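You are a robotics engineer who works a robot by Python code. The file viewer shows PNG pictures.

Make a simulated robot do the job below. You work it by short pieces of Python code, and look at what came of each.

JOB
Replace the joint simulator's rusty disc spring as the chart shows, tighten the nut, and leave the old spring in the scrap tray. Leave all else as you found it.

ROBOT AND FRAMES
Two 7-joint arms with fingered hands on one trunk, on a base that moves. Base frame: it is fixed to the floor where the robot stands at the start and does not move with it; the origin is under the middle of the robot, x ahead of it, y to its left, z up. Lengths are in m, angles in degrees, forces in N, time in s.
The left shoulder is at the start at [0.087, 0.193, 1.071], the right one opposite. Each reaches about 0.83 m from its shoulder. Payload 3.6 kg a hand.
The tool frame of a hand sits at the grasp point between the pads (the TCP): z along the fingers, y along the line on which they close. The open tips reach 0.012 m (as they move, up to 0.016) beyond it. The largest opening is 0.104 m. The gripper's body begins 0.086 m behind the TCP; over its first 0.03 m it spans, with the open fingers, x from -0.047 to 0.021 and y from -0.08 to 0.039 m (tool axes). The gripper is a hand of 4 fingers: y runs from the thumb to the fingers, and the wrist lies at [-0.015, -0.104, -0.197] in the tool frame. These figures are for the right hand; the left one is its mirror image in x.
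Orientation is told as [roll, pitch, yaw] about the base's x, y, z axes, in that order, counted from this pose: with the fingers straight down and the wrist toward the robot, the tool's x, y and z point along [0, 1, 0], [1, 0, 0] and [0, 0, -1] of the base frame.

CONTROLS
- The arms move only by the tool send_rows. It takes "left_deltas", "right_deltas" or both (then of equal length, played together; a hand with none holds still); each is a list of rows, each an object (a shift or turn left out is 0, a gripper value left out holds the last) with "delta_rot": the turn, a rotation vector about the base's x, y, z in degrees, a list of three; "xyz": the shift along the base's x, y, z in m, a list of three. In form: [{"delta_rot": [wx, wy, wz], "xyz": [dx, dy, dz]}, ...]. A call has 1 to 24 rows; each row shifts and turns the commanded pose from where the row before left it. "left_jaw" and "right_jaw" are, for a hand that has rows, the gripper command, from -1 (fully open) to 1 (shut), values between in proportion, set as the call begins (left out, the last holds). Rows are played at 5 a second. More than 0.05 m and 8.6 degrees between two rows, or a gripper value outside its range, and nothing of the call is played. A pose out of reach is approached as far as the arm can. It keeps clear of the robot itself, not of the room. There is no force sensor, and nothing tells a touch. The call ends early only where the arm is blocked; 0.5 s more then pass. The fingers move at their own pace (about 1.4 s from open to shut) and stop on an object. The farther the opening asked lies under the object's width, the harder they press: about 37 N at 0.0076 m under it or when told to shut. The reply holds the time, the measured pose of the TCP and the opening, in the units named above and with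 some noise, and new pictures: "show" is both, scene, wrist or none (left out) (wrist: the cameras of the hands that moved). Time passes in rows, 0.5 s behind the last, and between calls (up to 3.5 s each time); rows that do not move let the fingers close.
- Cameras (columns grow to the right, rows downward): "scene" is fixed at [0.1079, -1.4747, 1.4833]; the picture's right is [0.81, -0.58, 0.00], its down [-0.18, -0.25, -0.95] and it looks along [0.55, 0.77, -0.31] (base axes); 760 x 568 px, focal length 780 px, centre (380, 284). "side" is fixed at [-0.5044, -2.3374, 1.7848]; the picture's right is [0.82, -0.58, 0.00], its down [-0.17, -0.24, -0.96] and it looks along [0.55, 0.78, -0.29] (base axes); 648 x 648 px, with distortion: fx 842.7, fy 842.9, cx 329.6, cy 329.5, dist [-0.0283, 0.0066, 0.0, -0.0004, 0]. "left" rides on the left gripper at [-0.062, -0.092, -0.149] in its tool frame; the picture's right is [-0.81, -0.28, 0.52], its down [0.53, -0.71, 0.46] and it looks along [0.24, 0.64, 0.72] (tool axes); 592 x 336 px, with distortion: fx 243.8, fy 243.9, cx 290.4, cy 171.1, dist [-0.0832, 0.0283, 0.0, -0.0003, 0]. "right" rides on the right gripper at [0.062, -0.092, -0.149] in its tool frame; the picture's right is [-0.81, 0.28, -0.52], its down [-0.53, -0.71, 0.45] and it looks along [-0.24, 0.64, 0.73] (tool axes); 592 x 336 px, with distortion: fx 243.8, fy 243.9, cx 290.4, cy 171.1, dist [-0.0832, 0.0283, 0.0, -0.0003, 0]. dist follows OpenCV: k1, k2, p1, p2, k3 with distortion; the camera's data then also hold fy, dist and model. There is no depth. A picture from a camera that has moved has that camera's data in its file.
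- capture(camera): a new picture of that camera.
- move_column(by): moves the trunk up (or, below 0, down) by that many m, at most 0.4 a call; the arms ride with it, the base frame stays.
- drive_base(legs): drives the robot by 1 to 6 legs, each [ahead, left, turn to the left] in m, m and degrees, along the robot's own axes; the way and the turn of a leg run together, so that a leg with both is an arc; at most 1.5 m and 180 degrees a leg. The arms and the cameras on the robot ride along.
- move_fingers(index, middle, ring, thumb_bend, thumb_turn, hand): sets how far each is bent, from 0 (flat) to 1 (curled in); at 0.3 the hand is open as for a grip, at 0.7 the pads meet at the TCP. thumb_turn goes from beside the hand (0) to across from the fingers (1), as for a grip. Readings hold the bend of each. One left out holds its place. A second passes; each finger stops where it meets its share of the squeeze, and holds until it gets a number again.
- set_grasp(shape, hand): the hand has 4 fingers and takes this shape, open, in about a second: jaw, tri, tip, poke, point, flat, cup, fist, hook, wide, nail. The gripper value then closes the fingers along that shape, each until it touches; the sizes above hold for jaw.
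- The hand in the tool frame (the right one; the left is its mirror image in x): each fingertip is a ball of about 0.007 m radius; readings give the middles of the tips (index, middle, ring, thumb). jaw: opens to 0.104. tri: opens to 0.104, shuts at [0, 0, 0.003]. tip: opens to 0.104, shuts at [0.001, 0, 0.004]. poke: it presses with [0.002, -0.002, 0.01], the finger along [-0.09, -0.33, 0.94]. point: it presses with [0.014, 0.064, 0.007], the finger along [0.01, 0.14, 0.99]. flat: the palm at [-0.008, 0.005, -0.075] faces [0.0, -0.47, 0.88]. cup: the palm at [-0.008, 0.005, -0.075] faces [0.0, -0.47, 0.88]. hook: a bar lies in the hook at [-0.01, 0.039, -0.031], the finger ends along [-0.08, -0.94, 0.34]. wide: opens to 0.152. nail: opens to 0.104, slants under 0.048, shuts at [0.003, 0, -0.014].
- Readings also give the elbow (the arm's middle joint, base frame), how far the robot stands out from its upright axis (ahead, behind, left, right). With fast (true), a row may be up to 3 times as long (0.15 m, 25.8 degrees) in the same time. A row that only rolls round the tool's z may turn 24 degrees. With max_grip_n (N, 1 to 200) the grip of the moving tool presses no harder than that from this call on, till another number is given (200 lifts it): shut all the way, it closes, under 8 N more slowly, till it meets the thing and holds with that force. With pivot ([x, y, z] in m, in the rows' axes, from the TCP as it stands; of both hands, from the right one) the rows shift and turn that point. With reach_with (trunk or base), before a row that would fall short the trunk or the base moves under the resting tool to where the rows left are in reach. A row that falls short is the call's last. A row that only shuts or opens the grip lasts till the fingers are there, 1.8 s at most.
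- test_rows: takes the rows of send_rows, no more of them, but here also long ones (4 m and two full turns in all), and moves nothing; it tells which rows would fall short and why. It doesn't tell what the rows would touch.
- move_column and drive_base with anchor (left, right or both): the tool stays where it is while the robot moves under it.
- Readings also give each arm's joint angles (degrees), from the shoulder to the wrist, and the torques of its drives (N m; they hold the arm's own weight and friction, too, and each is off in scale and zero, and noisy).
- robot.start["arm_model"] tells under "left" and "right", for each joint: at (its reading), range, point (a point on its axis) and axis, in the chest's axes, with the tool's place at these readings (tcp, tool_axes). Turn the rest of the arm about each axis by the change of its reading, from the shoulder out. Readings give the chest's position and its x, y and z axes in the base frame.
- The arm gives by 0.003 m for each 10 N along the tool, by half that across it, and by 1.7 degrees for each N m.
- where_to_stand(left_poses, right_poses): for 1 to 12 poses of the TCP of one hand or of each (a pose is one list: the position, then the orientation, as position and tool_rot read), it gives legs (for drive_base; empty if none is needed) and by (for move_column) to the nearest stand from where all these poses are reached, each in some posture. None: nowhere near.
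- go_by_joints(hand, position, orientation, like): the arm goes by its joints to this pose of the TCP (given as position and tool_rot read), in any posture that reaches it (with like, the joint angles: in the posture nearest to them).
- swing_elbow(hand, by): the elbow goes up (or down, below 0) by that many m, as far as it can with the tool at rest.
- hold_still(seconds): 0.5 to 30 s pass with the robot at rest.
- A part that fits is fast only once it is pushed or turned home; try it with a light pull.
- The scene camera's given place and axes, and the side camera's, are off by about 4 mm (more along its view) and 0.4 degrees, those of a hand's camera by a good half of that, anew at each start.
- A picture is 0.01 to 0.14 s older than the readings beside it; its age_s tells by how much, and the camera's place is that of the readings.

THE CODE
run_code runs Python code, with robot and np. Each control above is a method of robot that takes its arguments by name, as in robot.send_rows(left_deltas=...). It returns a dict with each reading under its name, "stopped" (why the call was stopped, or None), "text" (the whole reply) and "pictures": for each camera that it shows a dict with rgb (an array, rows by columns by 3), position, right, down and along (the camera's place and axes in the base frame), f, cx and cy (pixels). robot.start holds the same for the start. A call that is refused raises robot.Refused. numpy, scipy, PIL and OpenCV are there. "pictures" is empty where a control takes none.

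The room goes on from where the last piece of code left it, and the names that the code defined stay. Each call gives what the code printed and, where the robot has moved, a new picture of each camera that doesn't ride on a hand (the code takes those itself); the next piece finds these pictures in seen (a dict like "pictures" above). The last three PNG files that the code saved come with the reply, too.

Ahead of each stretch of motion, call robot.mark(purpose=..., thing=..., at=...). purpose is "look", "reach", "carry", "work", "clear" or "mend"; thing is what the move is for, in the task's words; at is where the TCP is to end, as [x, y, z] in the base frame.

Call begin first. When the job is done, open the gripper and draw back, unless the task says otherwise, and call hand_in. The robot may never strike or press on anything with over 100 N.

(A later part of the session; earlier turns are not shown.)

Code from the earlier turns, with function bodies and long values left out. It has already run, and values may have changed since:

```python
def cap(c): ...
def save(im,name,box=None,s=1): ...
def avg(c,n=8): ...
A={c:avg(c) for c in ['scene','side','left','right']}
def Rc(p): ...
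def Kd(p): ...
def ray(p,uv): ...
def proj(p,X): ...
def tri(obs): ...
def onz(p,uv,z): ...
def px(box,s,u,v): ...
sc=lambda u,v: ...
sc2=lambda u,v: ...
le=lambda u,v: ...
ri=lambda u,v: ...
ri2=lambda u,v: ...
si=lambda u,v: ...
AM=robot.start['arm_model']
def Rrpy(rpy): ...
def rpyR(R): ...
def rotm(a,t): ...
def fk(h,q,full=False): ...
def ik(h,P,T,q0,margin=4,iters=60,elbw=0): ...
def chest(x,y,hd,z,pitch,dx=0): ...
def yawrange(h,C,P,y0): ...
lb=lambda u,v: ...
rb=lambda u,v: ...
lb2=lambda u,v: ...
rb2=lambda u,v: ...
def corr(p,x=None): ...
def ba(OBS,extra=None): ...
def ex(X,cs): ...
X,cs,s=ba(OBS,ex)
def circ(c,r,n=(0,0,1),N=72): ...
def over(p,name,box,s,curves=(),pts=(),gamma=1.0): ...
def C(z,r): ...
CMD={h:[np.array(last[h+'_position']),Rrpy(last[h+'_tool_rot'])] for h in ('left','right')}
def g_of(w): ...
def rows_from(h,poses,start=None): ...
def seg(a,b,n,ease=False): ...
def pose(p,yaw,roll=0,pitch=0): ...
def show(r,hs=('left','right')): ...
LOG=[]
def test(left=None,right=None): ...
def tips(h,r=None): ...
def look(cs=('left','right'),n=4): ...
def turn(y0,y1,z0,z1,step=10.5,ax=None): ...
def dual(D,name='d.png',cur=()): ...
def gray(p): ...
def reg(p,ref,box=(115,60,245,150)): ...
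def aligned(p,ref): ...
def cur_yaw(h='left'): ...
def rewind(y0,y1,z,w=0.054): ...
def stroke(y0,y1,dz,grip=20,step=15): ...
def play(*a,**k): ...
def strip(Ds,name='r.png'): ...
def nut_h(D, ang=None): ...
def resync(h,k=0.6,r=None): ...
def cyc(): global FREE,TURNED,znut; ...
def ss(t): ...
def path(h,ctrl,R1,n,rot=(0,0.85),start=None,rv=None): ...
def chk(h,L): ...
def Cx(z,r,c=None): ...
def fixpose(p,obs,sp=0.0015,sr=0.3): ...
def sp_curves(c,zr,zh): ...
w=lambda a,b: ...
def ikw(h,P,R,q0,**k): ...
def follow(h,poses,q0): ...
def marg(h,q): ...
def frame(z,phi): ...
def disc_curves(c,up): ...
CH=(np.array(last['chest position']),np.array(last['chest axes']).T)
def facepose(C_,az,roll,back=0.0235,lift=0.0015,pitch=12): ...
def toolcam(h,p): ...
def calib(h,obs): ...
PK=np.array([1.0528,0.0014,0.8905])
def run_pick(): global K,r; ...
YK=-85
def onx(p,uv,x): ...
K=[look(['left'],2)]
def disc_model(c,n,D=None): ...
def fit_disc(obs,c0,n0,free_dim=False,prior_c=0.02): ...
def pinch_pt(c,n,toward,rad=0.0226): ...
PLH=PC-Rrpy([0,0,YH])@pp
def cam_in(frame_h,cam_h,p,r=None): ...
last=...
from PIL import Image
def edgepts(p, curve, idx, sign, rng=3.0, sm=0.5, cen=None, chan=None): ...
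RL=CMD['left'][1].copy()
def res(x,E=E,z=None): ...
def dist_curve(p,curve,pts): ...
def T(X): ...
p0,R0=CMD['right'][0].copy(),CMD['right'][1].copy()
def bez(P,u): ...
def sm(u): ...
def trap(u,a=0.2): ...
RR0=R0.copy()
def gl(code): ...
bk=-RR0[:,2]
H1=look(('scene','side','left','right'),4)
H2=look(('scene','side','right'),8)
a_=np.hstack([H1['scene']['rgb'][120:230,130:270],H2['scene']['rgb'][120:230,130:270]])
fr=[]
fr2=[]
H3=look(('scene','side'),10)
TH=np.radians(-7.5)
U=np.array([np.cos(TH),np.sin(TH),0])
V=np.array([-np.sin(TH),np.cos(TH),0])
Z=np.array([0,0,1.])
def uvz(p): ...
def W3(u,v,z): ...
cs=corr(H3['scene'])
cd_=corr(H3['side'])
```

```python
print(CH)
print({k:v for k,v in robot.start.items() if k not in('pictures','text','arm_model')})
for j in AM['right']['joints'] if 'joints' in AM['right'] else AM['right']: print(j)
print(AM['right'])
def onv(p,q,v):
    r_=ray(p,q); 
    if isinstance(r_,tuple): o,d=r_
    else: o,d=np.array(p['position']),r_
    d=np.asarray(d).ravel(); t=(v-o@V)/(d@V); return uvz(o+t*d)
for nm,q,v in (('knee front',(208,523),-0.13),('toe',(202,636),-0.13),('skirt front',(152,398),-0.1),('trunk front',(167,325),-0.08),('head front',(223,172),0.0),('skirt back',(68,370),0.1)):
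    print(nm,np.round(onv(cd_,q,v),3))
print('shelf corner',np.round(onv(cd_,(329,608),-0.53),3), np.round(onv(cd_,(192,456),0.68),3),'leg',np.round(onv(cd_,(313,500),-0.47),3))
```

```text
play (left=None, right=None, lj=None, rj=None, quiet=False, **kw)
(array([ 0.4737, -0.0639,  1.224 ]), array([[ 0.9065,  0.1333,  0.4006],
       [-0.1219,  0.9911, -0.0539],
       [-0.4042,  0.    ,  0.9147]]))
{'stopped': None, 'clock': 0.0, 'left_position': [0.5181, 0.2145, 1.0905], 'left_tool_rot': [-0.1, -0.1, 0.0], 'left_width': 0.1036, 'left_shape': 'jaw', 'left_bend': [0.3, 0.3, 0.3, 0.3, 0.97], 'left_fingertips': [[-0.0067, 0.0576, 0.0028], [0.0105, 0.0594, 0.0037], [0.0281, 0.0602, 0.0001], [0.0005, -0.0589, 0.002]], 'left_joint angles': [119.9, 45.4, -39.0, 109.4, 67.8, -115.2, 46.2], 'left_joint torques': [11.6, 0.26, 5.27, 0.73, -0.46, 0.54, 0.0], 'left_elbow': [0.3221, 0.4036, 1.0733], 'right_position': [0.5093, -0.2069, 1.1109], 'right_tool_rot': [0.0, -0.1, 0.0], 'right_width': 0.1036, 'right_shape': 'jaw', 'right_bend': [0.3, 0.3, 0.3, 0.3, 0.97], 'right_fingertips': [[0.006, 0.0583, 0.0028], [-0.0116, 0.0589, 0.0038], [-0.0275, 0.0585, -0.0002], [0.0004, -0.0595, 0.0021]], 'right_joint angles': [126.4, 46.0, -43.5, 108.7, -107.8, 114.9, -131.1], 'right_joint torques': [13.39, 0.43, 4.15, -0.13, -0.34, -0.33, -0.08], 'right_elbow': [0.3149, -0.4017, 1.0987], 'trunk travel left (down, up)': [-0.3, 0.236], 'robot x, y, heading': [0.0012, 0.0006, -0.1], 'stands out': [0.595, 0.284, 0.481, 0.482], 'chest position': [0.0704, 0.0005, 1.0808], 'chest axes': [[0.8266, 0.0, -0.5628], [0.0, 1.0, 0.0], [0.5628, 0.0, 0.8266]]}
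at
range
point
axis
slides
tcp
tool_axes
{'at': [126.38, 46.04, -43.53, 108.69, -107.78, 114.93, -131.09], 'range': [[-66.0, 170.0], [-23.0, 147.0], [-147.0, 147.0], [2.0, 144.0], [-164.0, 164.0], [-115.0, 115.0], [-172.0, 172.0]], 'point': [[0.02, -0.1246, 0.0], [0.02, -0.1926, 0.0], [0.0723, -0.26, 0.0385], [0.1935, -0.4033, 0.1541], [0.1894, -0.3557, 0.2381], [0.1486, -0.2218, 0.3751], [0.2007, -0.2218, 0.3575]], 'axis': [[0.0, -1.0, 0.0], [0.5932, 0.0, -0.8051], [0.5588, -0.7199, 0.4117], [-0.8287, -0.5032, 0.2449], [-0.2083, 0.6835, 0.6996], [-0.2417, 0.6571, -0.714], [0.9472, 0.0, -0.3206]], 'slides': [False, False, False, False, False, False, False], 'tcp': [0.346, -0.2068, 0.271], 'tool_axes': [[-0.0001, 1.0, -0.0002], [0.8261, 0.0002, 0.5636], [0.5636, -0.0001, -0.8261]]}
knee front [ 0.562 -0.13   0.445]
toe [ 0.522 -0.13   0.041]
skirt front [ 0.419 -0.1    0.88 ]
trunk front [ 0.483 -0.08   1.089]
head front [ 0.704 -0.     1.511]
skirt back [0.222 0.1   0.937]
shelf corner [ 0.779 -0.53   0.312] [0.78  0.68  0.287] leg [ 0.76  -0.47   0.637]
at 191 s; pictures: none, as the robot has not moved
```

```python
names=[k for k,v in globals().items() if isinstance(v,dict) and ('left' in v or 'right' in v) and isinstance(v.get('left',v.get('right')),dict) and 'rgb' in v.get('left',v.get('right'))]
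print(names)
print(type(K), K.keys() if isinstance(K,dict) else len(K), PK, YK, PLH)
print(len(LOG), type(LOG[0]))
for i,r_ in enumerate(LOG):
    if isinstance(r_,dict) and r_.get('clock',0)>105:
        print(i,r_['clock'],r_['left_position'],r_['left_tool_rot'],r_['left_width'],r_['left_shape'],'|',r_['right_position'],r_['right_tool_rot'],r_['right_width'],r_['right_shape'])
```

```text
['A', 'B', 'Cc', 'D0', 'D1', 'D2', 'D3', 'D', 'E1', 'E2', 'F1', 'F2', 'F3', 'F4', 'F5', 'F6', 'F7', 'F7b', 'F8', 'G1', 'G2', 'G3', 'G4', 'G5', 'G6', 'G7', 'H1', 'H2', 'J1', 'J2', 'J3', 'J4', 'M1', 'M2', 'M3', 'M4', 'M5', 'M6', 'M7', 'M8', 'h_']
<class 'list'> 3 [1.0528 0.0014 0.8905] -85 [ 0.99600482 -0.1114117   0.97523241]
59 <class 'dict'>
23 105.8 [0.949, -0.0014, 1.0431] [-0.2, 0.0, -69.9] 0.0334 tri | [0.9085, -0.2302, 1.0086] [-0.2, -0.1, 34.8] 0.1037 jaw
24 109.4 [0.9253, 0.1596, 0.9052] [-0.1, -0.1, -69.9] 0.0324 tri | [0.9077, -0.23, 1.0091] [-0.2, -0.2, 34.8] 0.1037 jaw
25 111.9 [0.9242, 0.1663, 0.9445] [-0.1, -0.1, -69.9] 0.0665 tri | [0.9076, -0.23, 1.0091] [-0.2, -0.2, 34.8] 0.1037 jaw
26 116.5 [0.9242, 0.1663, 0.9445] [-0.1, -0.1, -69.9] 0.0665 tri | [0.9531, 0.0001, 0.9786] [0.3, -0.1, 20.3] 0.0797 tri
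27 117.6 [0.9242, 0.1663, 0.9445] [-0.1, -0.1, -69.9] 0.0665 tri | [0.9501, 0.0008, 0.9575] [0.3, -0.1, 20.3] 0.0797 tri
28 119.3 [0.9243, 0.1664, 0.9444] [-0.1, -0.1, -69.9] 0.0665 tri | [0.9505, 0.001, 0.9578] [0.3, -0.2, 20.3] 0.0535 tri
29 121.6 [0.9242, 0.1663, 0.9447] [-0.1, -0.1, -69.9] 0.0665 tri | [0.9494, -0.0007, 1.0236] [0.3, -0.1, 20.3] 0.0484 tri
30 126.6 [0.9242, 0.1663, 0.9444] [-0.1, -0.1, -69.9] 0.0665 tri | [0.8639, -0.4264, 0.8964] [0.1, 0.1, -64.6] 0.0483 tri
31 128.7 [0.9241, 0.1663, 0.9444] [-0.1, -0.1, -69.9] 0.0665 tri | [0.8631, -0.4258, 0.9432] [0.2, 0.1, -64.6] 0.0665 tri
32 131.6 [0.9242, 0.1663, 0.9444] [-0.1, -0.1, -69.9] 0.0665 tri | [0.923, -0.2444, 0.9187] [0.1, -0.1, -91.9] 0.0785 tri
33 132.9 [0.9242, 0.1664, 0.9445] [-0.1, -0.1, -69.9] 0.0665 tri | [0.9233, -0.2456, 0.8981] [0.1, -0.1, -91.8] 0.0785 tri
34 134.8 [0.9242, 0.1663, 0.9445] [-0.1, -0.1, -69.9] 0.0665 tri | [0.9233, -0.2455, 0.8979] [0.1, -0.1, -91.8] 0.0487 tri
35 136.0 [0.9241, 0.1663, 0.9445] [-0.1, -0.1, -69.9] 0.0665 tri | [0.9227, -0.2446, 0.9303] [0.1, -0.1, -91.8] 0.048 tri
36 141.2 [0.9487, 0.0034, 1.1469] [-63.2, 19.1, -12.6] 0.0809 tri | [0.9305, -0.041, 1.1241] [-142.4, 57.5, 109.8] 0.0141 tri
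37 146.0 [1.0545, 0.0025, 0.9192] [0.2, 0.0, -61.4] 0.0772 tri | [0.9908, -0.1747, 0.9752] [-179.4, 77.6, 65.4] 0.0332 tri
38 147.5 [1.052, 0.0006, 0.8929] [0.3, -0.2, -61.6] 0.0772 tri | [0.9906, -0.1749, 0.9752] [-179.4, 77.7, 65.2] 0.0332 tri
39 148.4 [1.0521, 0.0006, 0.8926] [0.3, 0.0, -61.3] 0.0633 tri | [0.9905, -0.1748, 0.9751] [-179.3, 77.7, 65.3] 0.0332 tri
40 149.1 [1.0528, -0.0004, 0.8925] [0.4, -0.4, -61.5] 0.0492 tri | [0.9906, -0.1749, 0.9752] [-179.3, 77.7, 65.3] 0.0332 tri
41 150.2 [1.0513, 0.0013, 0.9033] [0.1, 0.0, -61.4] 0.0316 tri | [0.9908, -0.1749, 0.9749] [-179.2, 77.7, 65.3] 0.0332 tri
42 151.6 [1.0503, 0.0222, 0.9147] [0.2, 0.0, -84.9] 0.0486 tri | [0.9909, -0.1749, 0.9752] [-179.3, 77.8, 65.3] 0.0332 tri
43 154.6 [1.0505, 0.0225, 0.9149] [0.1, 0.0, -84.7] 0.0253 nail | [0.9908, -0.1748, 0.9751] [-179.3, 77.8, 65.3] 0.0332 tri
44 155.8 [1.0499, 0.027, 0.8785] [0.1, 0.0, -84.7] 0.0261 nail | [0.9909, -0.1748, 0.9751] [-179.3, 77.8, 65.3] 0.0332 tri
45 156.5 [1.0503, 0.0262, 0.876] [0.2, -0.3, -84.8] 0.0266 nail | [0.9885, -0.1748, 0.9749] [-179.5, 77.7, 65.1] 0.0332 tri
46 158.0 [1.0496, 0.0272, 0.8735] [0.0, -0.1, -84.6] 0.0144 nail | [0.989, -0.1746, 0.9747] [-179.3, 77.6, 65.2] 0.0332 tri
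47 159.1 [1.0503, 0.0283, 0.8915] [0.1, 0.1, -84.7] 0.0117 nail | [0.9896, -0.1742, 0.9743] [-179.3, 77.7, 65.4] 0.0332 tri
48 162.4 [0.9955, -0.1132, 0.9772] [0.2, -0.2, -24.7] 0.0117 nail | [0.9894, -0.1742, 0.9743] [179.1, 77.9, 63.9] 0.0332 tri
49 163.9 [0.9959, -0.1133, 0.9771] [0.1, -0.2, -24.9] 0.0117 nail | [1.0025, -0.1484, 0.9817] [179.2, 77.7, 64.1] 0.0212 tri
50 165.6 [0.9958, -0.1132, 0.977] [0.1, -0.2, -24.9] 0.0116 nail | [1.0025, -0.1484, 0.9816] [179.1, 77.9, 63.9] 0.0015 tri
51 167.2 [0.9959, -0.1131, 0.977] [0.1, -0.2, -24.9] 0.0116 nail | [1.0042, -0.1465, 0.9841] [179.3, 77.8, 64.1] 0.0103 tri
52 168.1 [0.9958, -0.1134, 0.9773] [0.1, -0.3, -24.9] 0.0115 nail | [1.0043, -0.1464, 0.9842] [179.3, 77.8, 64.1] 0.0008 tri
53 170.6 [0.9949, -0.1107, 1.0178] [0.1, -0.3, -24.8] 0.0257 nail | [1.0046, -0.146, 0.9841] [179.3, 77.9, 64.1] 0.0 tri
54 175.9 [0.9473, -0.002, 1.1355] [0.1, -0.2, -19.7] 0.0257 nail | [0.9409, -0.023, 1.0756] [13.3, -82.2, 57.3] 0.0 tri
55 178.7 [0.9491, -0.001, 1.0866] [0.1, -0.2, -19.7] 0.0757 tri | [0.9394, -0.0237, 1.0757] [10.8, -87.0, 59.7] 0.0007 tri
56 179.7 [0.9491, -0.0017, 1.0761] [0.1, -0.2, -19.7] 0.0706 tri | [0.9395, -0.0237, 1.0752] [11.4, -87.0, 59.3] 0.0007 tri
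57 181.0 [0.9494, -0.0016, 1.076] [0.1, -0.2, -19.7] 0.0508 tri | [0.9394, -0.0236, 1.0753] [11.5, -87.0, 59.2] 0.0006 tri
58 182.7 [0.9492, -0.0017, 1.0758] [0.1, -0.2, -19.7] 0.0238 tri | [0.9395, -0.0237, 1.0754] [11.4, -87.0, 59.2] 0.0234 tri
at 191 s; pictures: none, as the robot has not moved
```

```python
def crop(p,c,w=60,h=50,s=7,g=0.7):
    uv=proj(p,np.array([c],float))[0]; x0,y0=int(uv[0])-w,int(uv[1])-h
    im=Image.fromarray((255*(np.clip(p['rgb'],0,255)/255.)**g).astype(np.uint8)).crop((x0,y0,x0+2*w,y0+2*h))
    return np.array(im.resize((2*w*s,2*h*s),Image.BICUBIC))
rows=[]
for nm in ['M1','M2','M3','M4','M5','M6','M7','M8']:
    d_=globals()[nm]; print(nm,list(d_.keys()),np.round(d_['left']['position'],3) if 'left' in d_ else None)
def tcp_of(p,h):
    t=toolcam(h,p); Rcam=np.array([p['right'],p['down'],p['along']]).T; Rt=np.array([t['right'],t['down'],t['along']]).T
    R_=Rcam@np.linalg.inv(Rt); return np.array(p['position'])-R_@np.array(t['position']),R_
ims=[]
for nm in ['M2','M3','M4','M5']:
    d_=globals()[nm]; c_,_=tcp_of(d_['left'],'left'); print(nm,np.round(c_,4))
    ims.append(np.vstack([crop(d_['left'],c_,50,45,5),crop(d_['right'],c_,50,45,5) if 'right' in d_ else np.zeros((450,500,3),np.uint8)]))
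Image.fromarray(np.hstack(ims)).save('a.png')
```

```text
M1 ['left', 'right'] [0.981 0.115 1.04 ]
M2 ['left', 'right'] [ 0.887 -0.13   1.127]
M3 ['left', 'right'] [ 0.887 -0.13   1.127]
M4 ['left', 'right'] [ 0.887 -0.13   1.127]
M5 ['left', 'right'] [ 0.885 -0.13   1.127]
M6 ['left', 'right'] [ 0.886 -0.129  1.167]
M7 ['left', 'right', 'scene'] [ 0.842 -0.029  1.284]
M8 ['left', 'right', 'scene'] [ 0.841 -0.028  1.235]
M2 [ 0.9969 -0.1109  0.9785]
M3 [ 0.9972 -0.1111  0.9784]
M4 [ 0.9971 -0.111   0.9784]
M5 [ 0.9952 -0.1121  0.9783]
at 191 s; pictures: a.png
```

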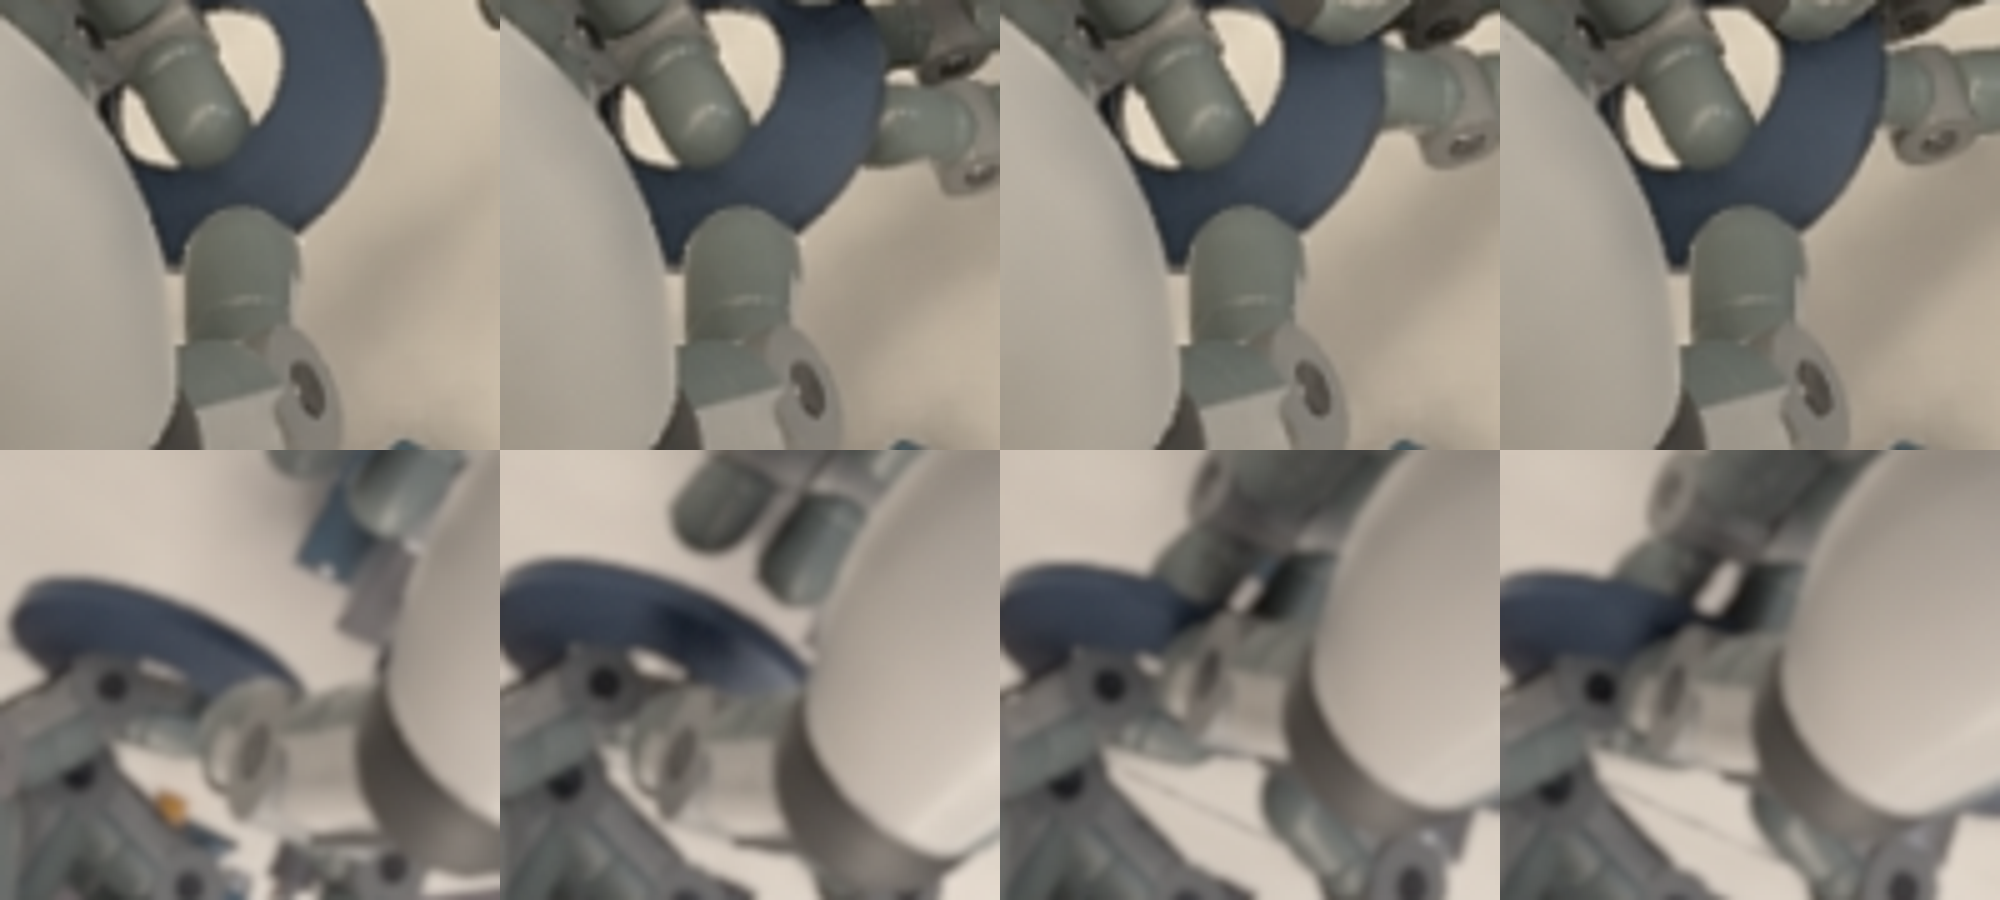

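```python
q_r=np.array(last['right_joint angles']); q_l=np.array(last['left_joint angles'])
print(chest(0.4338,-0.0581,-7.5,1.2168,24.5,0.042))
o_=ikw('right',np.array(last['right_position']),Rrpy(last['right_tool_rot']),q_r); print(o_)
o2=fk('right',q_r,full=True); print(type(o2),len(o2)); print(o2)
```

```text
(array([ 0.47544068, -0.0635821 ,  1.2168    ]), array([[ 0.90217643,  0.13052619,  0.41114548],
       [-0.11877378,  0.99144486, -0.05412833],
       [-0.41469324,  0.        ,  0.90996127]]))
(array([ 70.06041406,  27.04042184, -68.58483325,  85.01540626,  22.02346513,  45.7683303 ,  37.86078455]), 1.33247356124177e-06)
<class 'tuple'> 4
(array([0.4714732 , 0.10072189, 0.05790741]), array([[-0.89493733, -0.39536437,  0.20686086],
       [ 0.20445165,  0.04873985,  0.97770658],
       [-0.39659392,  0.91727731,  0.03721026]]), array([[ 0.02      , -0.1246    ,  0.        ],
       [ 0.02      , -0.1926    ,  0.        ],
       [ 0.09806784, -0.2362865 , -0.02751729],
       [ 0.29590037, -0.31420734, -0.08564063],
       [ 0.3724235 , -0.25585737, -0.07680535],
       [ 0.48534786, -0.10030559, -0.0391944 ],
       [ 0.48136011, -0.05573472, -0.00723028]]), array([[ 0.        , -1.        ,  0.        ],
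       [-0.33211347,  0.        , -0.94323944],
       [ 0.83431942, -0.466478  , -0.29378458],
       [ 0.14406299, -0.3299082 ,  0.93295575],
       [ 0.57648884,  0.79426121,  0.19185865],
       [ 0.43735243, -0.49831797,  0.74860006],
       [-0.07266791,  0.81014847,  0.58170338]]))
at 191 s; pictures: none, as the robot has not moved
```

```python
import time
def trunk(z):
    return np.interp(z,[0.78,1.0808,1.2168,1.224,1.311],[50,34.25,24.5,23.8,15.5]), np.interp(z,[0.78,1.0808,1.2168,1.224,1.311],[0.10,0.069,0.042,0.040,0.015])
def chest_at(u,v,hd,z):
    p=W3(u,v,0); pt,dx=trunk(z); return chest(p[0],p[1],hd-7.5,z,pt,dx)
RNG=np.array(AM['right']['range']); RNGL=np.array(AM['left']['range']); print(RNGL.tolist())
def arm_pts(h,Cq,q):
    o=fk(h,q,full=True); return Cq[0]+o[2]@Cq[1].T
def solve(h,Cq,P_,R_,starts):
    out=[]
    for q0 in starts:
        q,e=ik(h,Cq[1].T@(P_-Cq[0]),Cq[1].T@R_,np.array(q0,float))
        if e<1e-3:
            rg=RNG if h=='right' else RNGL
            out.append((np.min(np.minimum(q-rg[:,0],rg[:,1]-q)),q))
    return sorted(out,key=lambda t:-t[0])
def Rzy(z,y):
    z=np.array(z,float); z/=np.linalg.norm(z); y=np.array(y,float); y-=z*(y@z); y/=np.linalg.norm(y); return np.array([np.cross(y,z),y,z]).T
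def zdir(pitch,yaw=0):
    a=np.radians(pitch); b=np.radians(yaw); return np.cos(a)*(np.cos(b)*U+np.sin(b)*V)-np.sin(a)*Z
rs=np.random.RandomState(0)
starts=[[90,30,-60,50,a,b,c] for a in (-100,0,100) for b in (-50,50) for c in (-100,100)]
t0=time.time()
Pd=W3(1.342,2.2,0.93); Ra=Rzy(zdir(10),-Z)
for zc in (1.08,1.2):
  for ub,hd in ((0.56,0),(0.56,25),(0.56,45),(0.56,-25)):
    for dv in (-0.1,0.15,0.4):
        Cq=chest_at(ub,2.2+dv,hd,zc); o=solve('right',Cq,Pd,Ra,starts)
        if o:
            pts=arm_pts('right',Cq,o[0][1]); print(zc,ub,hd,dv,round(o[0][0]),np.round(o[0][1]),'elb',np.round(uvz(pts[3]),2),'wr',np.round(uvz(pts[5]),2),len(o))
        else: print(zc,ub,hd,dv,None)
print(time.time()-t0)
```

```text
[[-66.0, 170.0], [-23.0, 147.0], [-147.0, 147.0], [2.0, 144.0], [-164.0, 164.0], [-115.0, 115.0], [-172.0, 172.0]]
1.08 0.56 0 -0.1 None
1.08 0.56 0 0.15 44 [ 123.   27.  -88.   71.   56.  -61. -128.] elb [0.94 2.04 1.06] wr [1.17 2.21 1.07] 9
1.08 0.56 0 0.4 55 [ 115.   47.  -71.   57. -109.   54.   11.] elb [0.88 2.2  1.04] wr [1.17 2.22 1.07] 11
1.08 0.56 25 -0.1 41 [ 126.   31.  -93.   74.   51.  -74. -105.] elb [1.03 1.96 1.08] wr [1.17 2.22 1.07] 9
1.08 0.56 25 0.15 48 [ 117.   70.  -81.   96.   53.  -66. -123.] elb [0.96 2.01 1.06] wr [1.17 2.22 1.07] 12
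1.08 0.56 25 0.4 57 [  69.   90.  -35.   75. -100.   48.   14.] elb [0.88 2.19 1.07] wr [1.17 2.22 1.07] 12
1.08 0.56 45 -0.1 35 [ 121.   65.  -86.   94.   47.  -80. -102.] elb [1.06 1.95 1.06] wr [1.17 2.22 1.07] 12
1.08 0.56 45 0.15 39 [ 102.  104.  -73.  105.   58.  -57. -121.] elb [0.95 2.03 1.09] wr [1.17 2.22 1.07] 12
1.08 0.56 45 0.4 29 [136. 118. -93.  75. -99.  53.   2.] elb [0.88 2.24 1.04] wr [1.17 2.22 1.07] 10
1.08 0.56 -25 -0.1 None
1.08 0.56 -25 0.15 None
1.08 0.56 -25 0.4 None
1.2 0.56 0 -0.1 None
1.2 0.56 0 0.15 43 [ 104.   20.  -93.   55.   52.  -46. -128.] elb [0.92 2.08 1.13] wr [1.17 2.21 1.07] 9
1.2 0.56 0 0.4 34 [  97.   35.  -70.   36. -105.   40.   -2.] elb [0.88 2.25 1.11] wr [1.17 2.22 1.07] 8
1.2 0.56 25 -0.1 47 [ 107.   24.  -99.   59.   45.  -60. -101.] elb [1.01 1.98 1.14] wr [1.17 2.22 1.07] 10
1.2 0.56 25 0.15 58 [  98.   63.  -87.   85.   43.  -51. -114.] elb [0.96 2.03 1.14] wr [1.17 2.21 1.07] 12
1.2 0.56 25 0.4 63 [ 79.  81. -71.  65. -99.  30.  15.] elb [0.89 2.21 1.15] wr [1.17 2.22 1.07] 10
1.2 0.56 45 -0.1 49 [103.  58. -94.  83.  40. -66. -93.] elb [1.05 1.96 1.15] wr [1.17 2.21 1.07] 12
1.2 0.56 45 0.15 48 [  85.   94.  -84.   96.   42.  -43. -103.] elb [0.97 2.04 1.19] wr [1.17 2.22 1.07] 12
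1.2 0.56 45 0.4 41 [ 72. 106. -95.  68. -36.  11. -23.] elb [0.93 2.26 1.23] wr [1.17 2.22 1.07] 10
1.2 0.56 -25 -0.1 None
1.2 0.56 -25 0.15 None
1.2 0.56 -25 0.4 None
13.613116025924683
at 191 s; pictures: none, as the robot has not moved
```

```python
def chest_now():
    return (np.array(last['chest position']),np.array(last['chest axes']).T)
Cn=chest_now()
def fkw(h,Cq,q):
    o=fk(h,np.array(q,float),full=True); return Cq[0]+Cq[1]@o[0],Cq[1]@o[1],Cq[0]+o[2]@Cq[1].T
Ptr=W3(0.438+0.50,-0.24,1.10); Rtr=Rzy(zdir(15,5),-Z)
o=solve('right',Cn,Ptr,Rtr,[[104,50,-93,100,52,-46,-128],[90,60,-80,110,40,-60,-120],[120,40,-70,110,60,-60,-120]])
for mg,q in o: print(round(mg),np.round(q),np.round([uvz(x) for x in fkw('right',Cn,q)[2][[1,3,5]]],3).tolist())
qT=o[0][1]
s1=p0+bk*0.06
qS=solve('right',Cn,s1,RR0,[q_r])[0][1]; print(np.round(qS))
LR=[[p0+bk*d_,RR0] for d_ in (0.012,0.035)]
n=22
A0=fkw('right',Cn,qS)
for i in range(1,n+1):
    u=trap(i/n,0.08); q=qS+(qT-qS)*u; p_,R_,pts=fkw('right',Cn,q)
    e=1-(1-i/n)**2.2
    pp=bez([p0+bk*0.035,p0+bk*0.13+[0,0,0.01],Ptr+[0,0.03,0.01],Ptr],e)
    LR.append([pp,R_])
LR[-1]=[Ptr,Rtr]
for p_,R_ in LR: print(np.round(uvz(p_),3),np.round(uvz(R_[:,2]),2),'wr',np.round(uvz(p_+R_@[-0.015,-0.104,-0.197]),3),'cam',np.round(uvz(p_+R_@[0.062,-0.092,-0.149]),3))
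Ptl=pose(W3(0.438+0.40,0.28,1.13),-30)
a0=CMD['left']; LL=[]
for i in range(1,25):
    e=sm(i/16); pp=bez([a0[0],a0[0]+RL@[0.05,0,-0.02],Ptl[0]],e); LL.append(pose(pp,-20-10*e))
chk('right',LR);chk('left',LL); test(left=LL,right=LR);
```

```text
9 [ 106.   71.  -70.  135.   64.  -80. -121.] [[0.497, -0.194, 1.209], [0.624, -0.481, 1.199], [0.774, -0.239, 1.252]]
9 [ 113.   72.  -78.  135.   64.  -78. -120.] [[0.497, -0.194, 1.209], [0.622, -0.482, 1.211], [0.774, -0.239, 1.252]]
9 [ 120.   72.  -86.  135.   65.  -75. -119.] [[0.497, -0.194, 1.209], [0.62, -0.483, 1.222], [0.774, -0.239, 1.252]]
[ 69.  37. -67.  92.  23.  47.  40.]
[0.934 0.088 1.075] [ 0.21  0.98 -0.05] wr [ 0.904 -0.112  0.981] cam [ 0.84  -0.049  0.992]
[0.929 0.066 1.077] [ 0.21  0.98 -0.05] wr [ 0.9   -0.135  0.982] cam [ 0.835 -0.071  0.993]
[0.924 0.036 1.081] [ 0.25  0.97 -0.07] wr [ 0.89  -0.165  0.991] cam [ 0.827 -0.099  0.999]
[0.922 0.005 1.085] [ 0.35  0.93 -0.12] wr [ 0.872 -0.198  1.007] cam [ 0.816 -0.126  1.006]
[ 0.921 -0.027  1.089] [ 0.46  0.87 -0.18] wr [ 0.853 -0.23   1.027] cam [ 0.806 -0.152  1.015]
[ 0.922 -0.057  1.092] [ 0.56  0.79 -0.23] wr [ 0.837 -0.258  1.046] cam [ 0.799 -0.178  1.022]
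[ 0.923 -0.086  1.095] [ 0.65  0.71 -0.27] wr [ 0.822 -0.283  1.064] cam [ 0.794 -0.203  1.03 ]
[ 0.925 -0.112  1.098] [ 0.73  0.62 -0.3 ] wr [ 0.809 -0.303  1.083] cam [ 0.791 -0.226  1.037]
[ 0.926 -0.136  1.1  ] [ 0.79  0.52 -0.32] wr [ 0.798 -0.318  1.1  ] cam [ 0.788 -0.247  1.043]
[ 0.928 -0.156  1.101] [ 0.84  0.42 -0.33] wr [ 0.788 -0.329  1.117] cam [ 0.787 -0.266  1.05 ]
[ 0.93  -0.174  1.102] [ 0.88  0.33 -0.33] wr [ 0.779 -0.336  1.132] cam [ 0.786 -0.283  1.058]
[ 0.932 -0.189  1.103] [ 0.92  0.25 -0.32] wr [ 0.772 -0.339  1.147] cam [ 0.786 -0.298  1.066]
[ 0.933 -0.201  1.103] [ 0.94  0.17 -0.3 ] wr [ 0.767 -0.339  1.16 ] cam [ 0.786 -0.311  1.075]
[ 0.934 -0.211  1.103] [ 0.96  0.11 -0.27] wr [ 0.762 -0.336  1.173] cam [ 0.786 -0.322  1.085]
[ 0.935 -0.219  1.103] [ 0.97  0.06 -0.24] wr [ 0.759 -0.33   1.184] cam [ 0.787 -0.331  1.097]
[ 0.936 -0.225  1.102] [ 0.98  0.03 -0.22] wr [ 0.757 -0.322  1.195] cam [ 0.788 -0.337  1.11 ]
[ 0.937 -0.23   1.102] [ 0.98  0.01 -0.19] wr [ 0.756 -0.313  1.204] cam [ 0.79  -0.342  1.124]
[ 0.937 -0.233  1.101] [ 0.98 -0.   -0.17] wr [ 0.757 -0.303  1.213] cam [ 0.792 -0.344  1.14 ]
[ 0.937 -0.236  1.101] [ 0.99  0.   -0.16] wr [ 0.758 -0.291  1.222] cam [ 0.796 -0.343  1.156]
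[ 0.938 -0.238  1.101] [ 0.99  0.02 -0.16] wr [ 0.76  -0.28   1.229] cam [ 0.801 -0.34   1.173]
[ 0.938 -0.239  1.1  ] [ 0.98  0.04 -0.18] wr [ 0.763 -0.267  1.237] cam [ 0.806 -0.334  1.191]
[ 0.938 -0.24   1.1  ] [ 0.98  0.06 -0.21] wr [ 0.768 -0.254  1.244] cam [ 0.814 -0.325  1.209]
[ 0.938 -0.24   1.1  ] [ 0.97  0.08 -0.24] wr [ 0.772 -0.243  1.25 ] cam [ 0.821 -0.316  1.223]
[ 0.938 -0.24   1.1  ] [ 0.96  0.08 -0.26] wr [ 0.774 -0.239  1.251] cam [ 0.824 -0.312  1.227]
max step 0.0318 10.1 24
max step 0.0212 0.93 24
every row is in reach
left fingertips at the last pose, as now bent (base frame): [[0.868, 0.158, 1.127], [0.875, 0.176, 1.128], [0.877, 0.192, 1.196], [0.864, 0.17, 1.129]]
right fingertips at the last pose, as now bent (base frame): [[0.897, -0.371, 1.08], [0.897, -0.353, 1.081], [0.846, -0.334, 1.121], [0.905, -0.362, 1.119]]
at 191 s; pictures: scene, side
```

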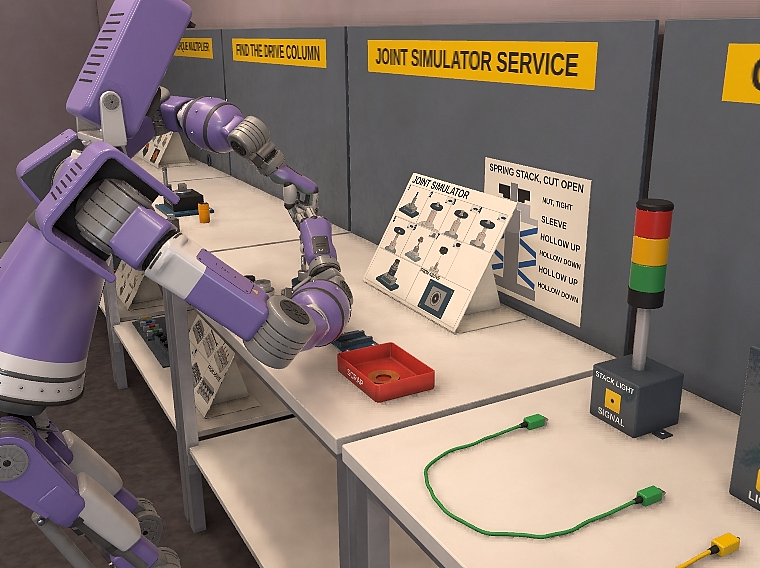

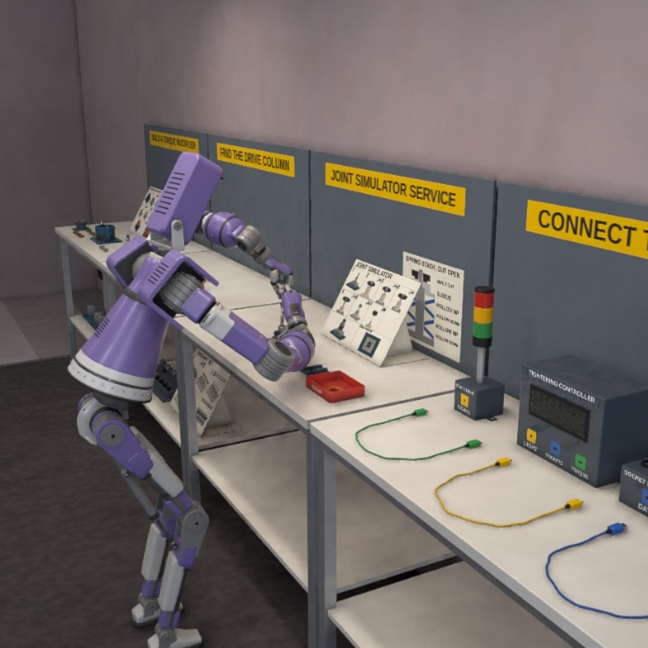

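```python
Ptr=W3(0.438+0.525,-0.26,1.10)
for i in range(1,n+1):
    e=1-(1-i/n)**2.2
    LR[i+1][0]=bez([p0+bk*0.035,p0+bk*0.13+[0,0,0.01],Ptr+[0,0.03,0.01],Ptr],e)
t_=test(left=LL,right=LR)
robot.mark(purpose='mend',thing='new disc spring',at=[float(v) for v in Ptr])
play(left=LL,right=LR,lj=g_of(0.03),fast=True)
```

```text
every row is in reach
left fingertips at the last pose, as now bent (base frame): [[0.868, 0.158, 1.127], [0.875, 0.176, 1.128], [0.877, 0.192, 1.196], [0.864, 0.17, 1.129]]
right fingertips at the last pose, as now bent (base frame): [[0.919, -0.394, 1.08], [0.919, -0.376, 1.081], [0.868, -0.357, 1.121], [0.927, -0.385, 1.119]]
t 196.0 stopped None
left [0.8701, 0.1692, 1.1319] [0.3, -0.2, -29.9] w 0.0291 | err mm [2.7 1.  1.9] deg [ 0.2 -0.3  0.1]
   tips [[-0.0091, 0.0219, 0.0045], [0.0095, 0.022, 0.0041], [0.0253, -0.0074, -0.055], [-0.0005, -0.0226, 0.0033]] bend [0.58, 0.58, 0.95, 0.59, 1.0]
   q [149.6, 88.2, -100.3, 129.5, 93.5, -73.7, 21.5] tau [5.43, -4.17, 6.44, -0.39, -0.12, 0.77, -0.02] elb [0.5947, 0.4283, 1.2293]
right [0.9194, -0.3853, 1.0997] [1.0, 75.3, 178.3] w 0.0237 | err mm [-1.4 -1.8 -0.3] deg [-0.3 -0.3 -0.2]
   tips [[0.0092, 0.0193, 0.0051], [-0.0093, 0.0187, 0.0041], [-0.0248, -0.0069, -0.056], [-0.0006, -0.0195, 0.0036]] bend [0.6, 0.61, 0.95, 0.6, 1.0]
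   q [103.4, 72.0, -69.3, 129.8, -116.4, 76.7, 53.4] tau [10.62, 1.59, 5.63, -0.16, -0.51, -0.13, -0.08] elb [0.5509, -0.5579, 1.1994]
at 196 s; pictures: scene, side
```

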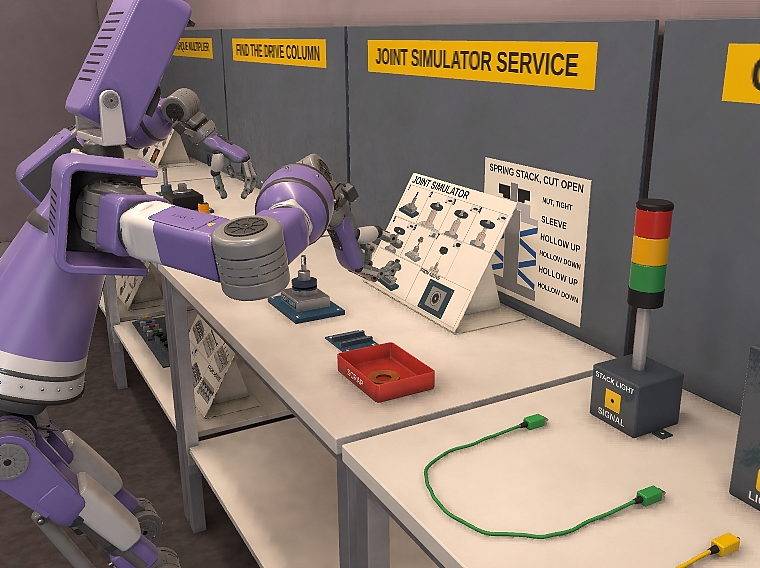

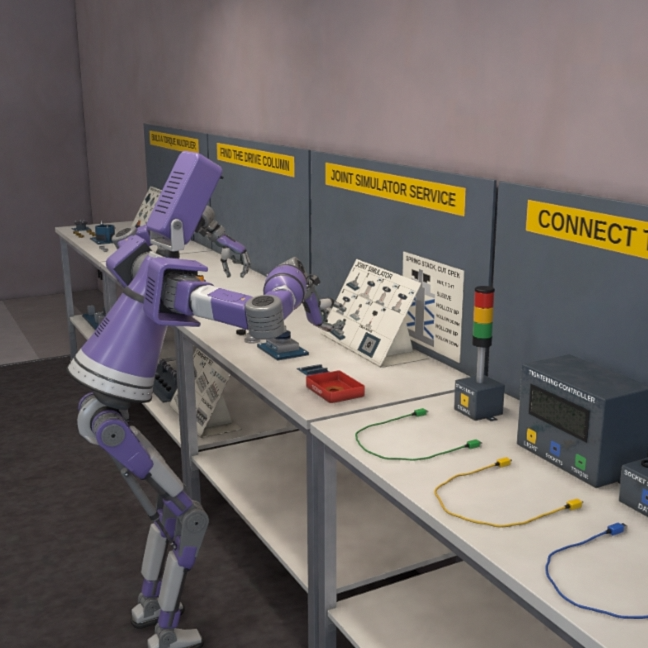

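```python
print(A.keys())
save(A['scene']['rgb'],'a.png',box=(40,100,280,260),s=6)
save(A['side']['rgb'],'b.png',box=(40,180,280,340),s=6)
```

```text
dict_keys(['scene', 'side', 'left', 'right'])
at 196 s; pictures: a.png, b.png
```

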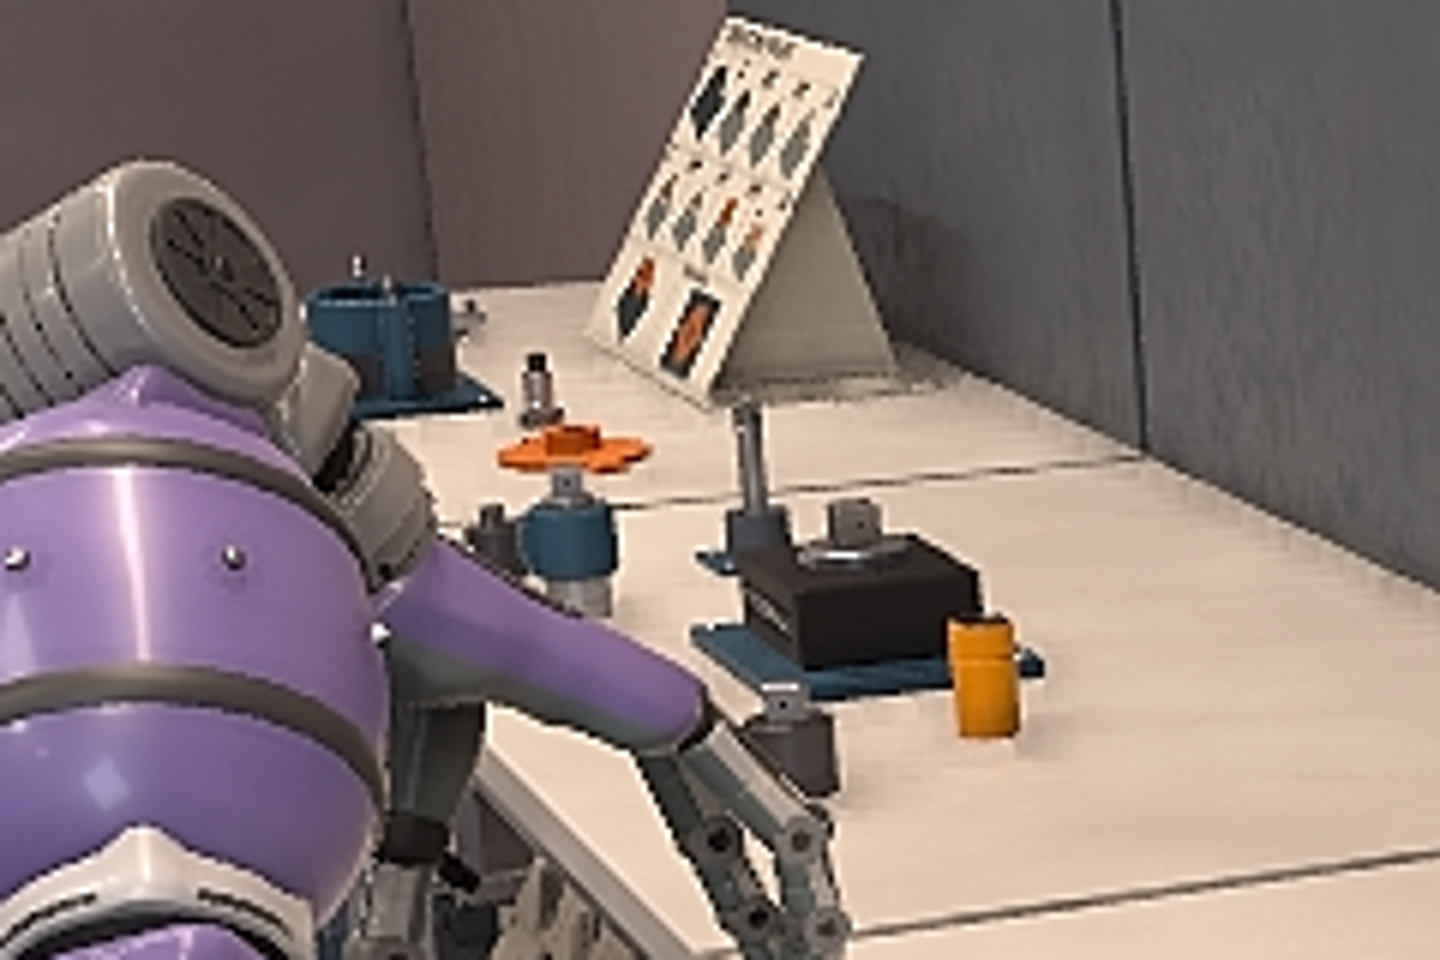

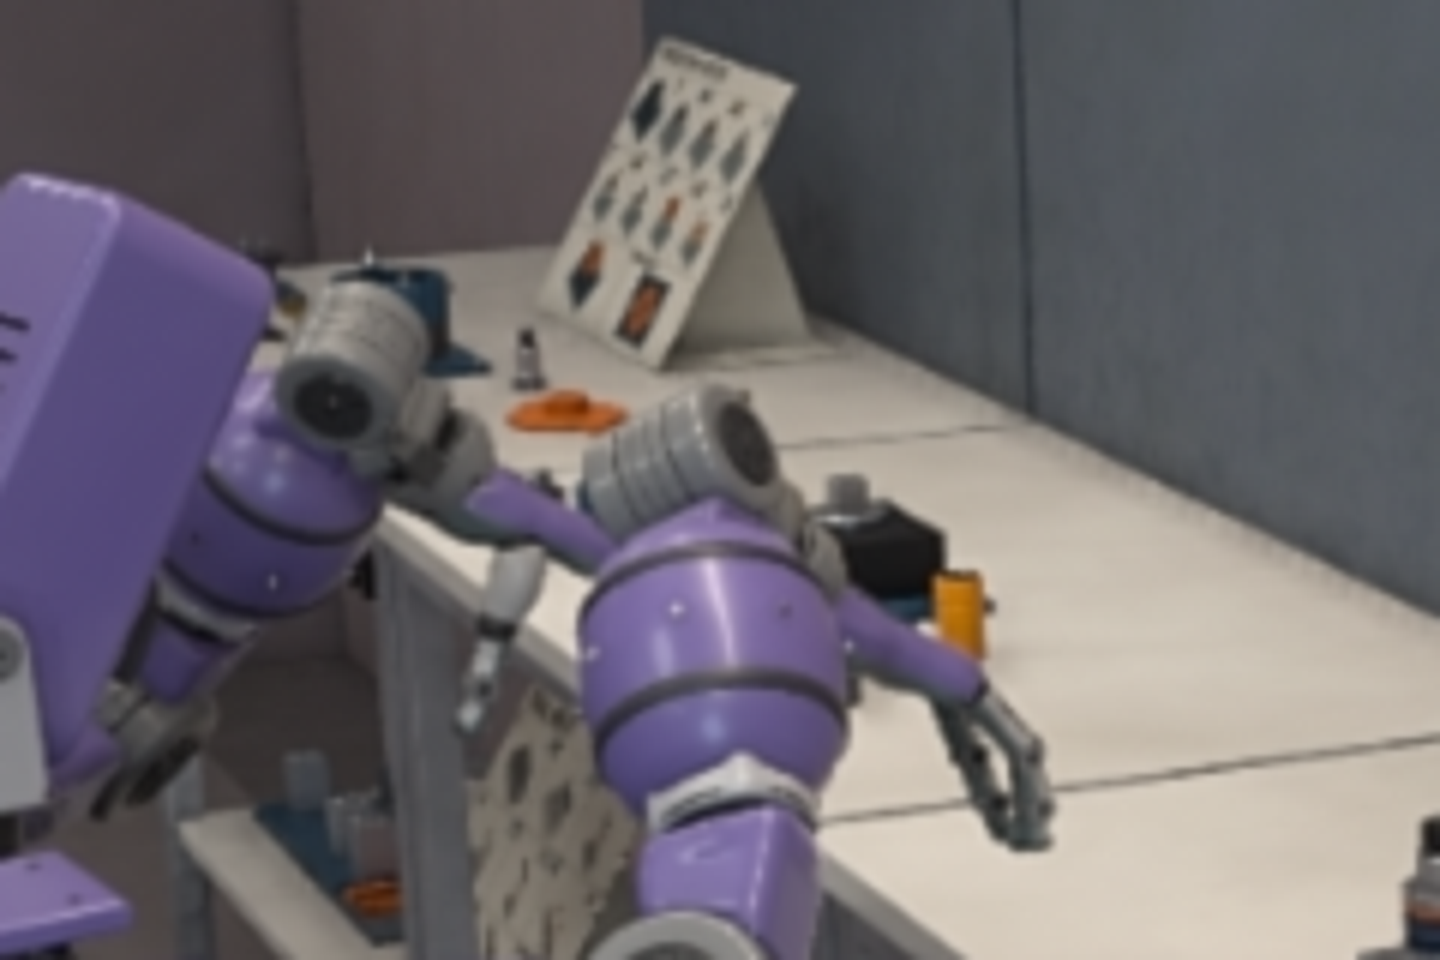

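```python
def sync_all(r):
    global last
    last=r; LOG.append(r)
    for h in ('left','right'): CMD[h]=[np.array(r[h+'_position'],float),Rrpy(r[h+'_tool_rot'])]
print(last['robot x, y, heading'])
robot.mark(purpose='mend',thing='new disc spring',at=[float(v) for v in W3(1.075,2.10,1.10)])
r_=robot.drive_base(legs=[[0.02,1.18,0],[0.09,1.18,0]])
sync_all(r_); print(r_['text'][:1500])
bx,by,bh=r_['robot x, y, heading']; print(uvz([bx,by,0]),bh)
N1=look(('left','right','scene'),6)
save(N1['right']['rgb'],'a.png',s=2.5); save(N1['left']['rgb'],'b.png',s=2.5)
```

```text
[0.4338, -0.0581, -7.5]
clock: 216.0
left_position: [1.1611, 1.8899, 1.131]
left_tool_rot: [0.3, -0.2, -29.9]
left_width: 0.0291
left_shape: tri
left_bend: [0.58, 0.58, 0.95, 0.59, 1.0]
left_fingertips: [[-0.0091, 0.0219, 0.0045], [0.0095, 0.022, 0.0041], [0.0253, -0.0074, -0.055], [-0.0005, -0.0226, 0.0033]]
left_joint angles: [149.5, 88.3, -100.3, 129.6, 93.4, -73.6, 21.5]
left_joint torques: [5.9, -4.17, 6.48, -0.38, -0.15, 0.71, 0.01]
left_elbow: [0.8849, 2.1506, 1.2302]
right_position: [1.2104, 1.3369, 1.0997]
right_tool_rot: [0.3, 75.3, 177.3]
right_width: 0.0237
right_shape: tri
right_bend: [0.6, 0.61, 0.95, 0.6, 1.0]
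right_fingertips: [[0.0092, 0.0193, 0.0051], [-0.0093, 0.0187, 0.0041], [-0.0248, -0.0069, -0.056], [-0.0006, -0.0195, 0.0036]]
right_joint angles: [103.4, 72.0, -69.3, 129.8, -116.4, 76.7, 53.6]
right_joint torques: [10.02, 2.44, 5.5, -0.02, -0.34, -0.21, -0.05]
right_elbow: [0.8403, 1.1606, 1.1982]
trunk travel left (down, up): [-0.441, 0.095]
robot x, y, heading: [0.7272, 1.665, -7.9]
stands out: [0.544, 0.26, 0.57, 0.55]
chest position: [0.7688, 1.6569, 1.2186]
chest axes: [[0.9037, -0.1215, -0.4107], [0.1332, 0.9911, 0.0], [0.407, -0.0547, 0.9118]]
stopped in leg 2: the robot was blocked (the scanner: something stands in the base's way); the commanded pose is now the measured one
[0.50365259 1.74567434 0.        ] -7.9
at 216 s; pictures: scene, side, a.png, b.png
```

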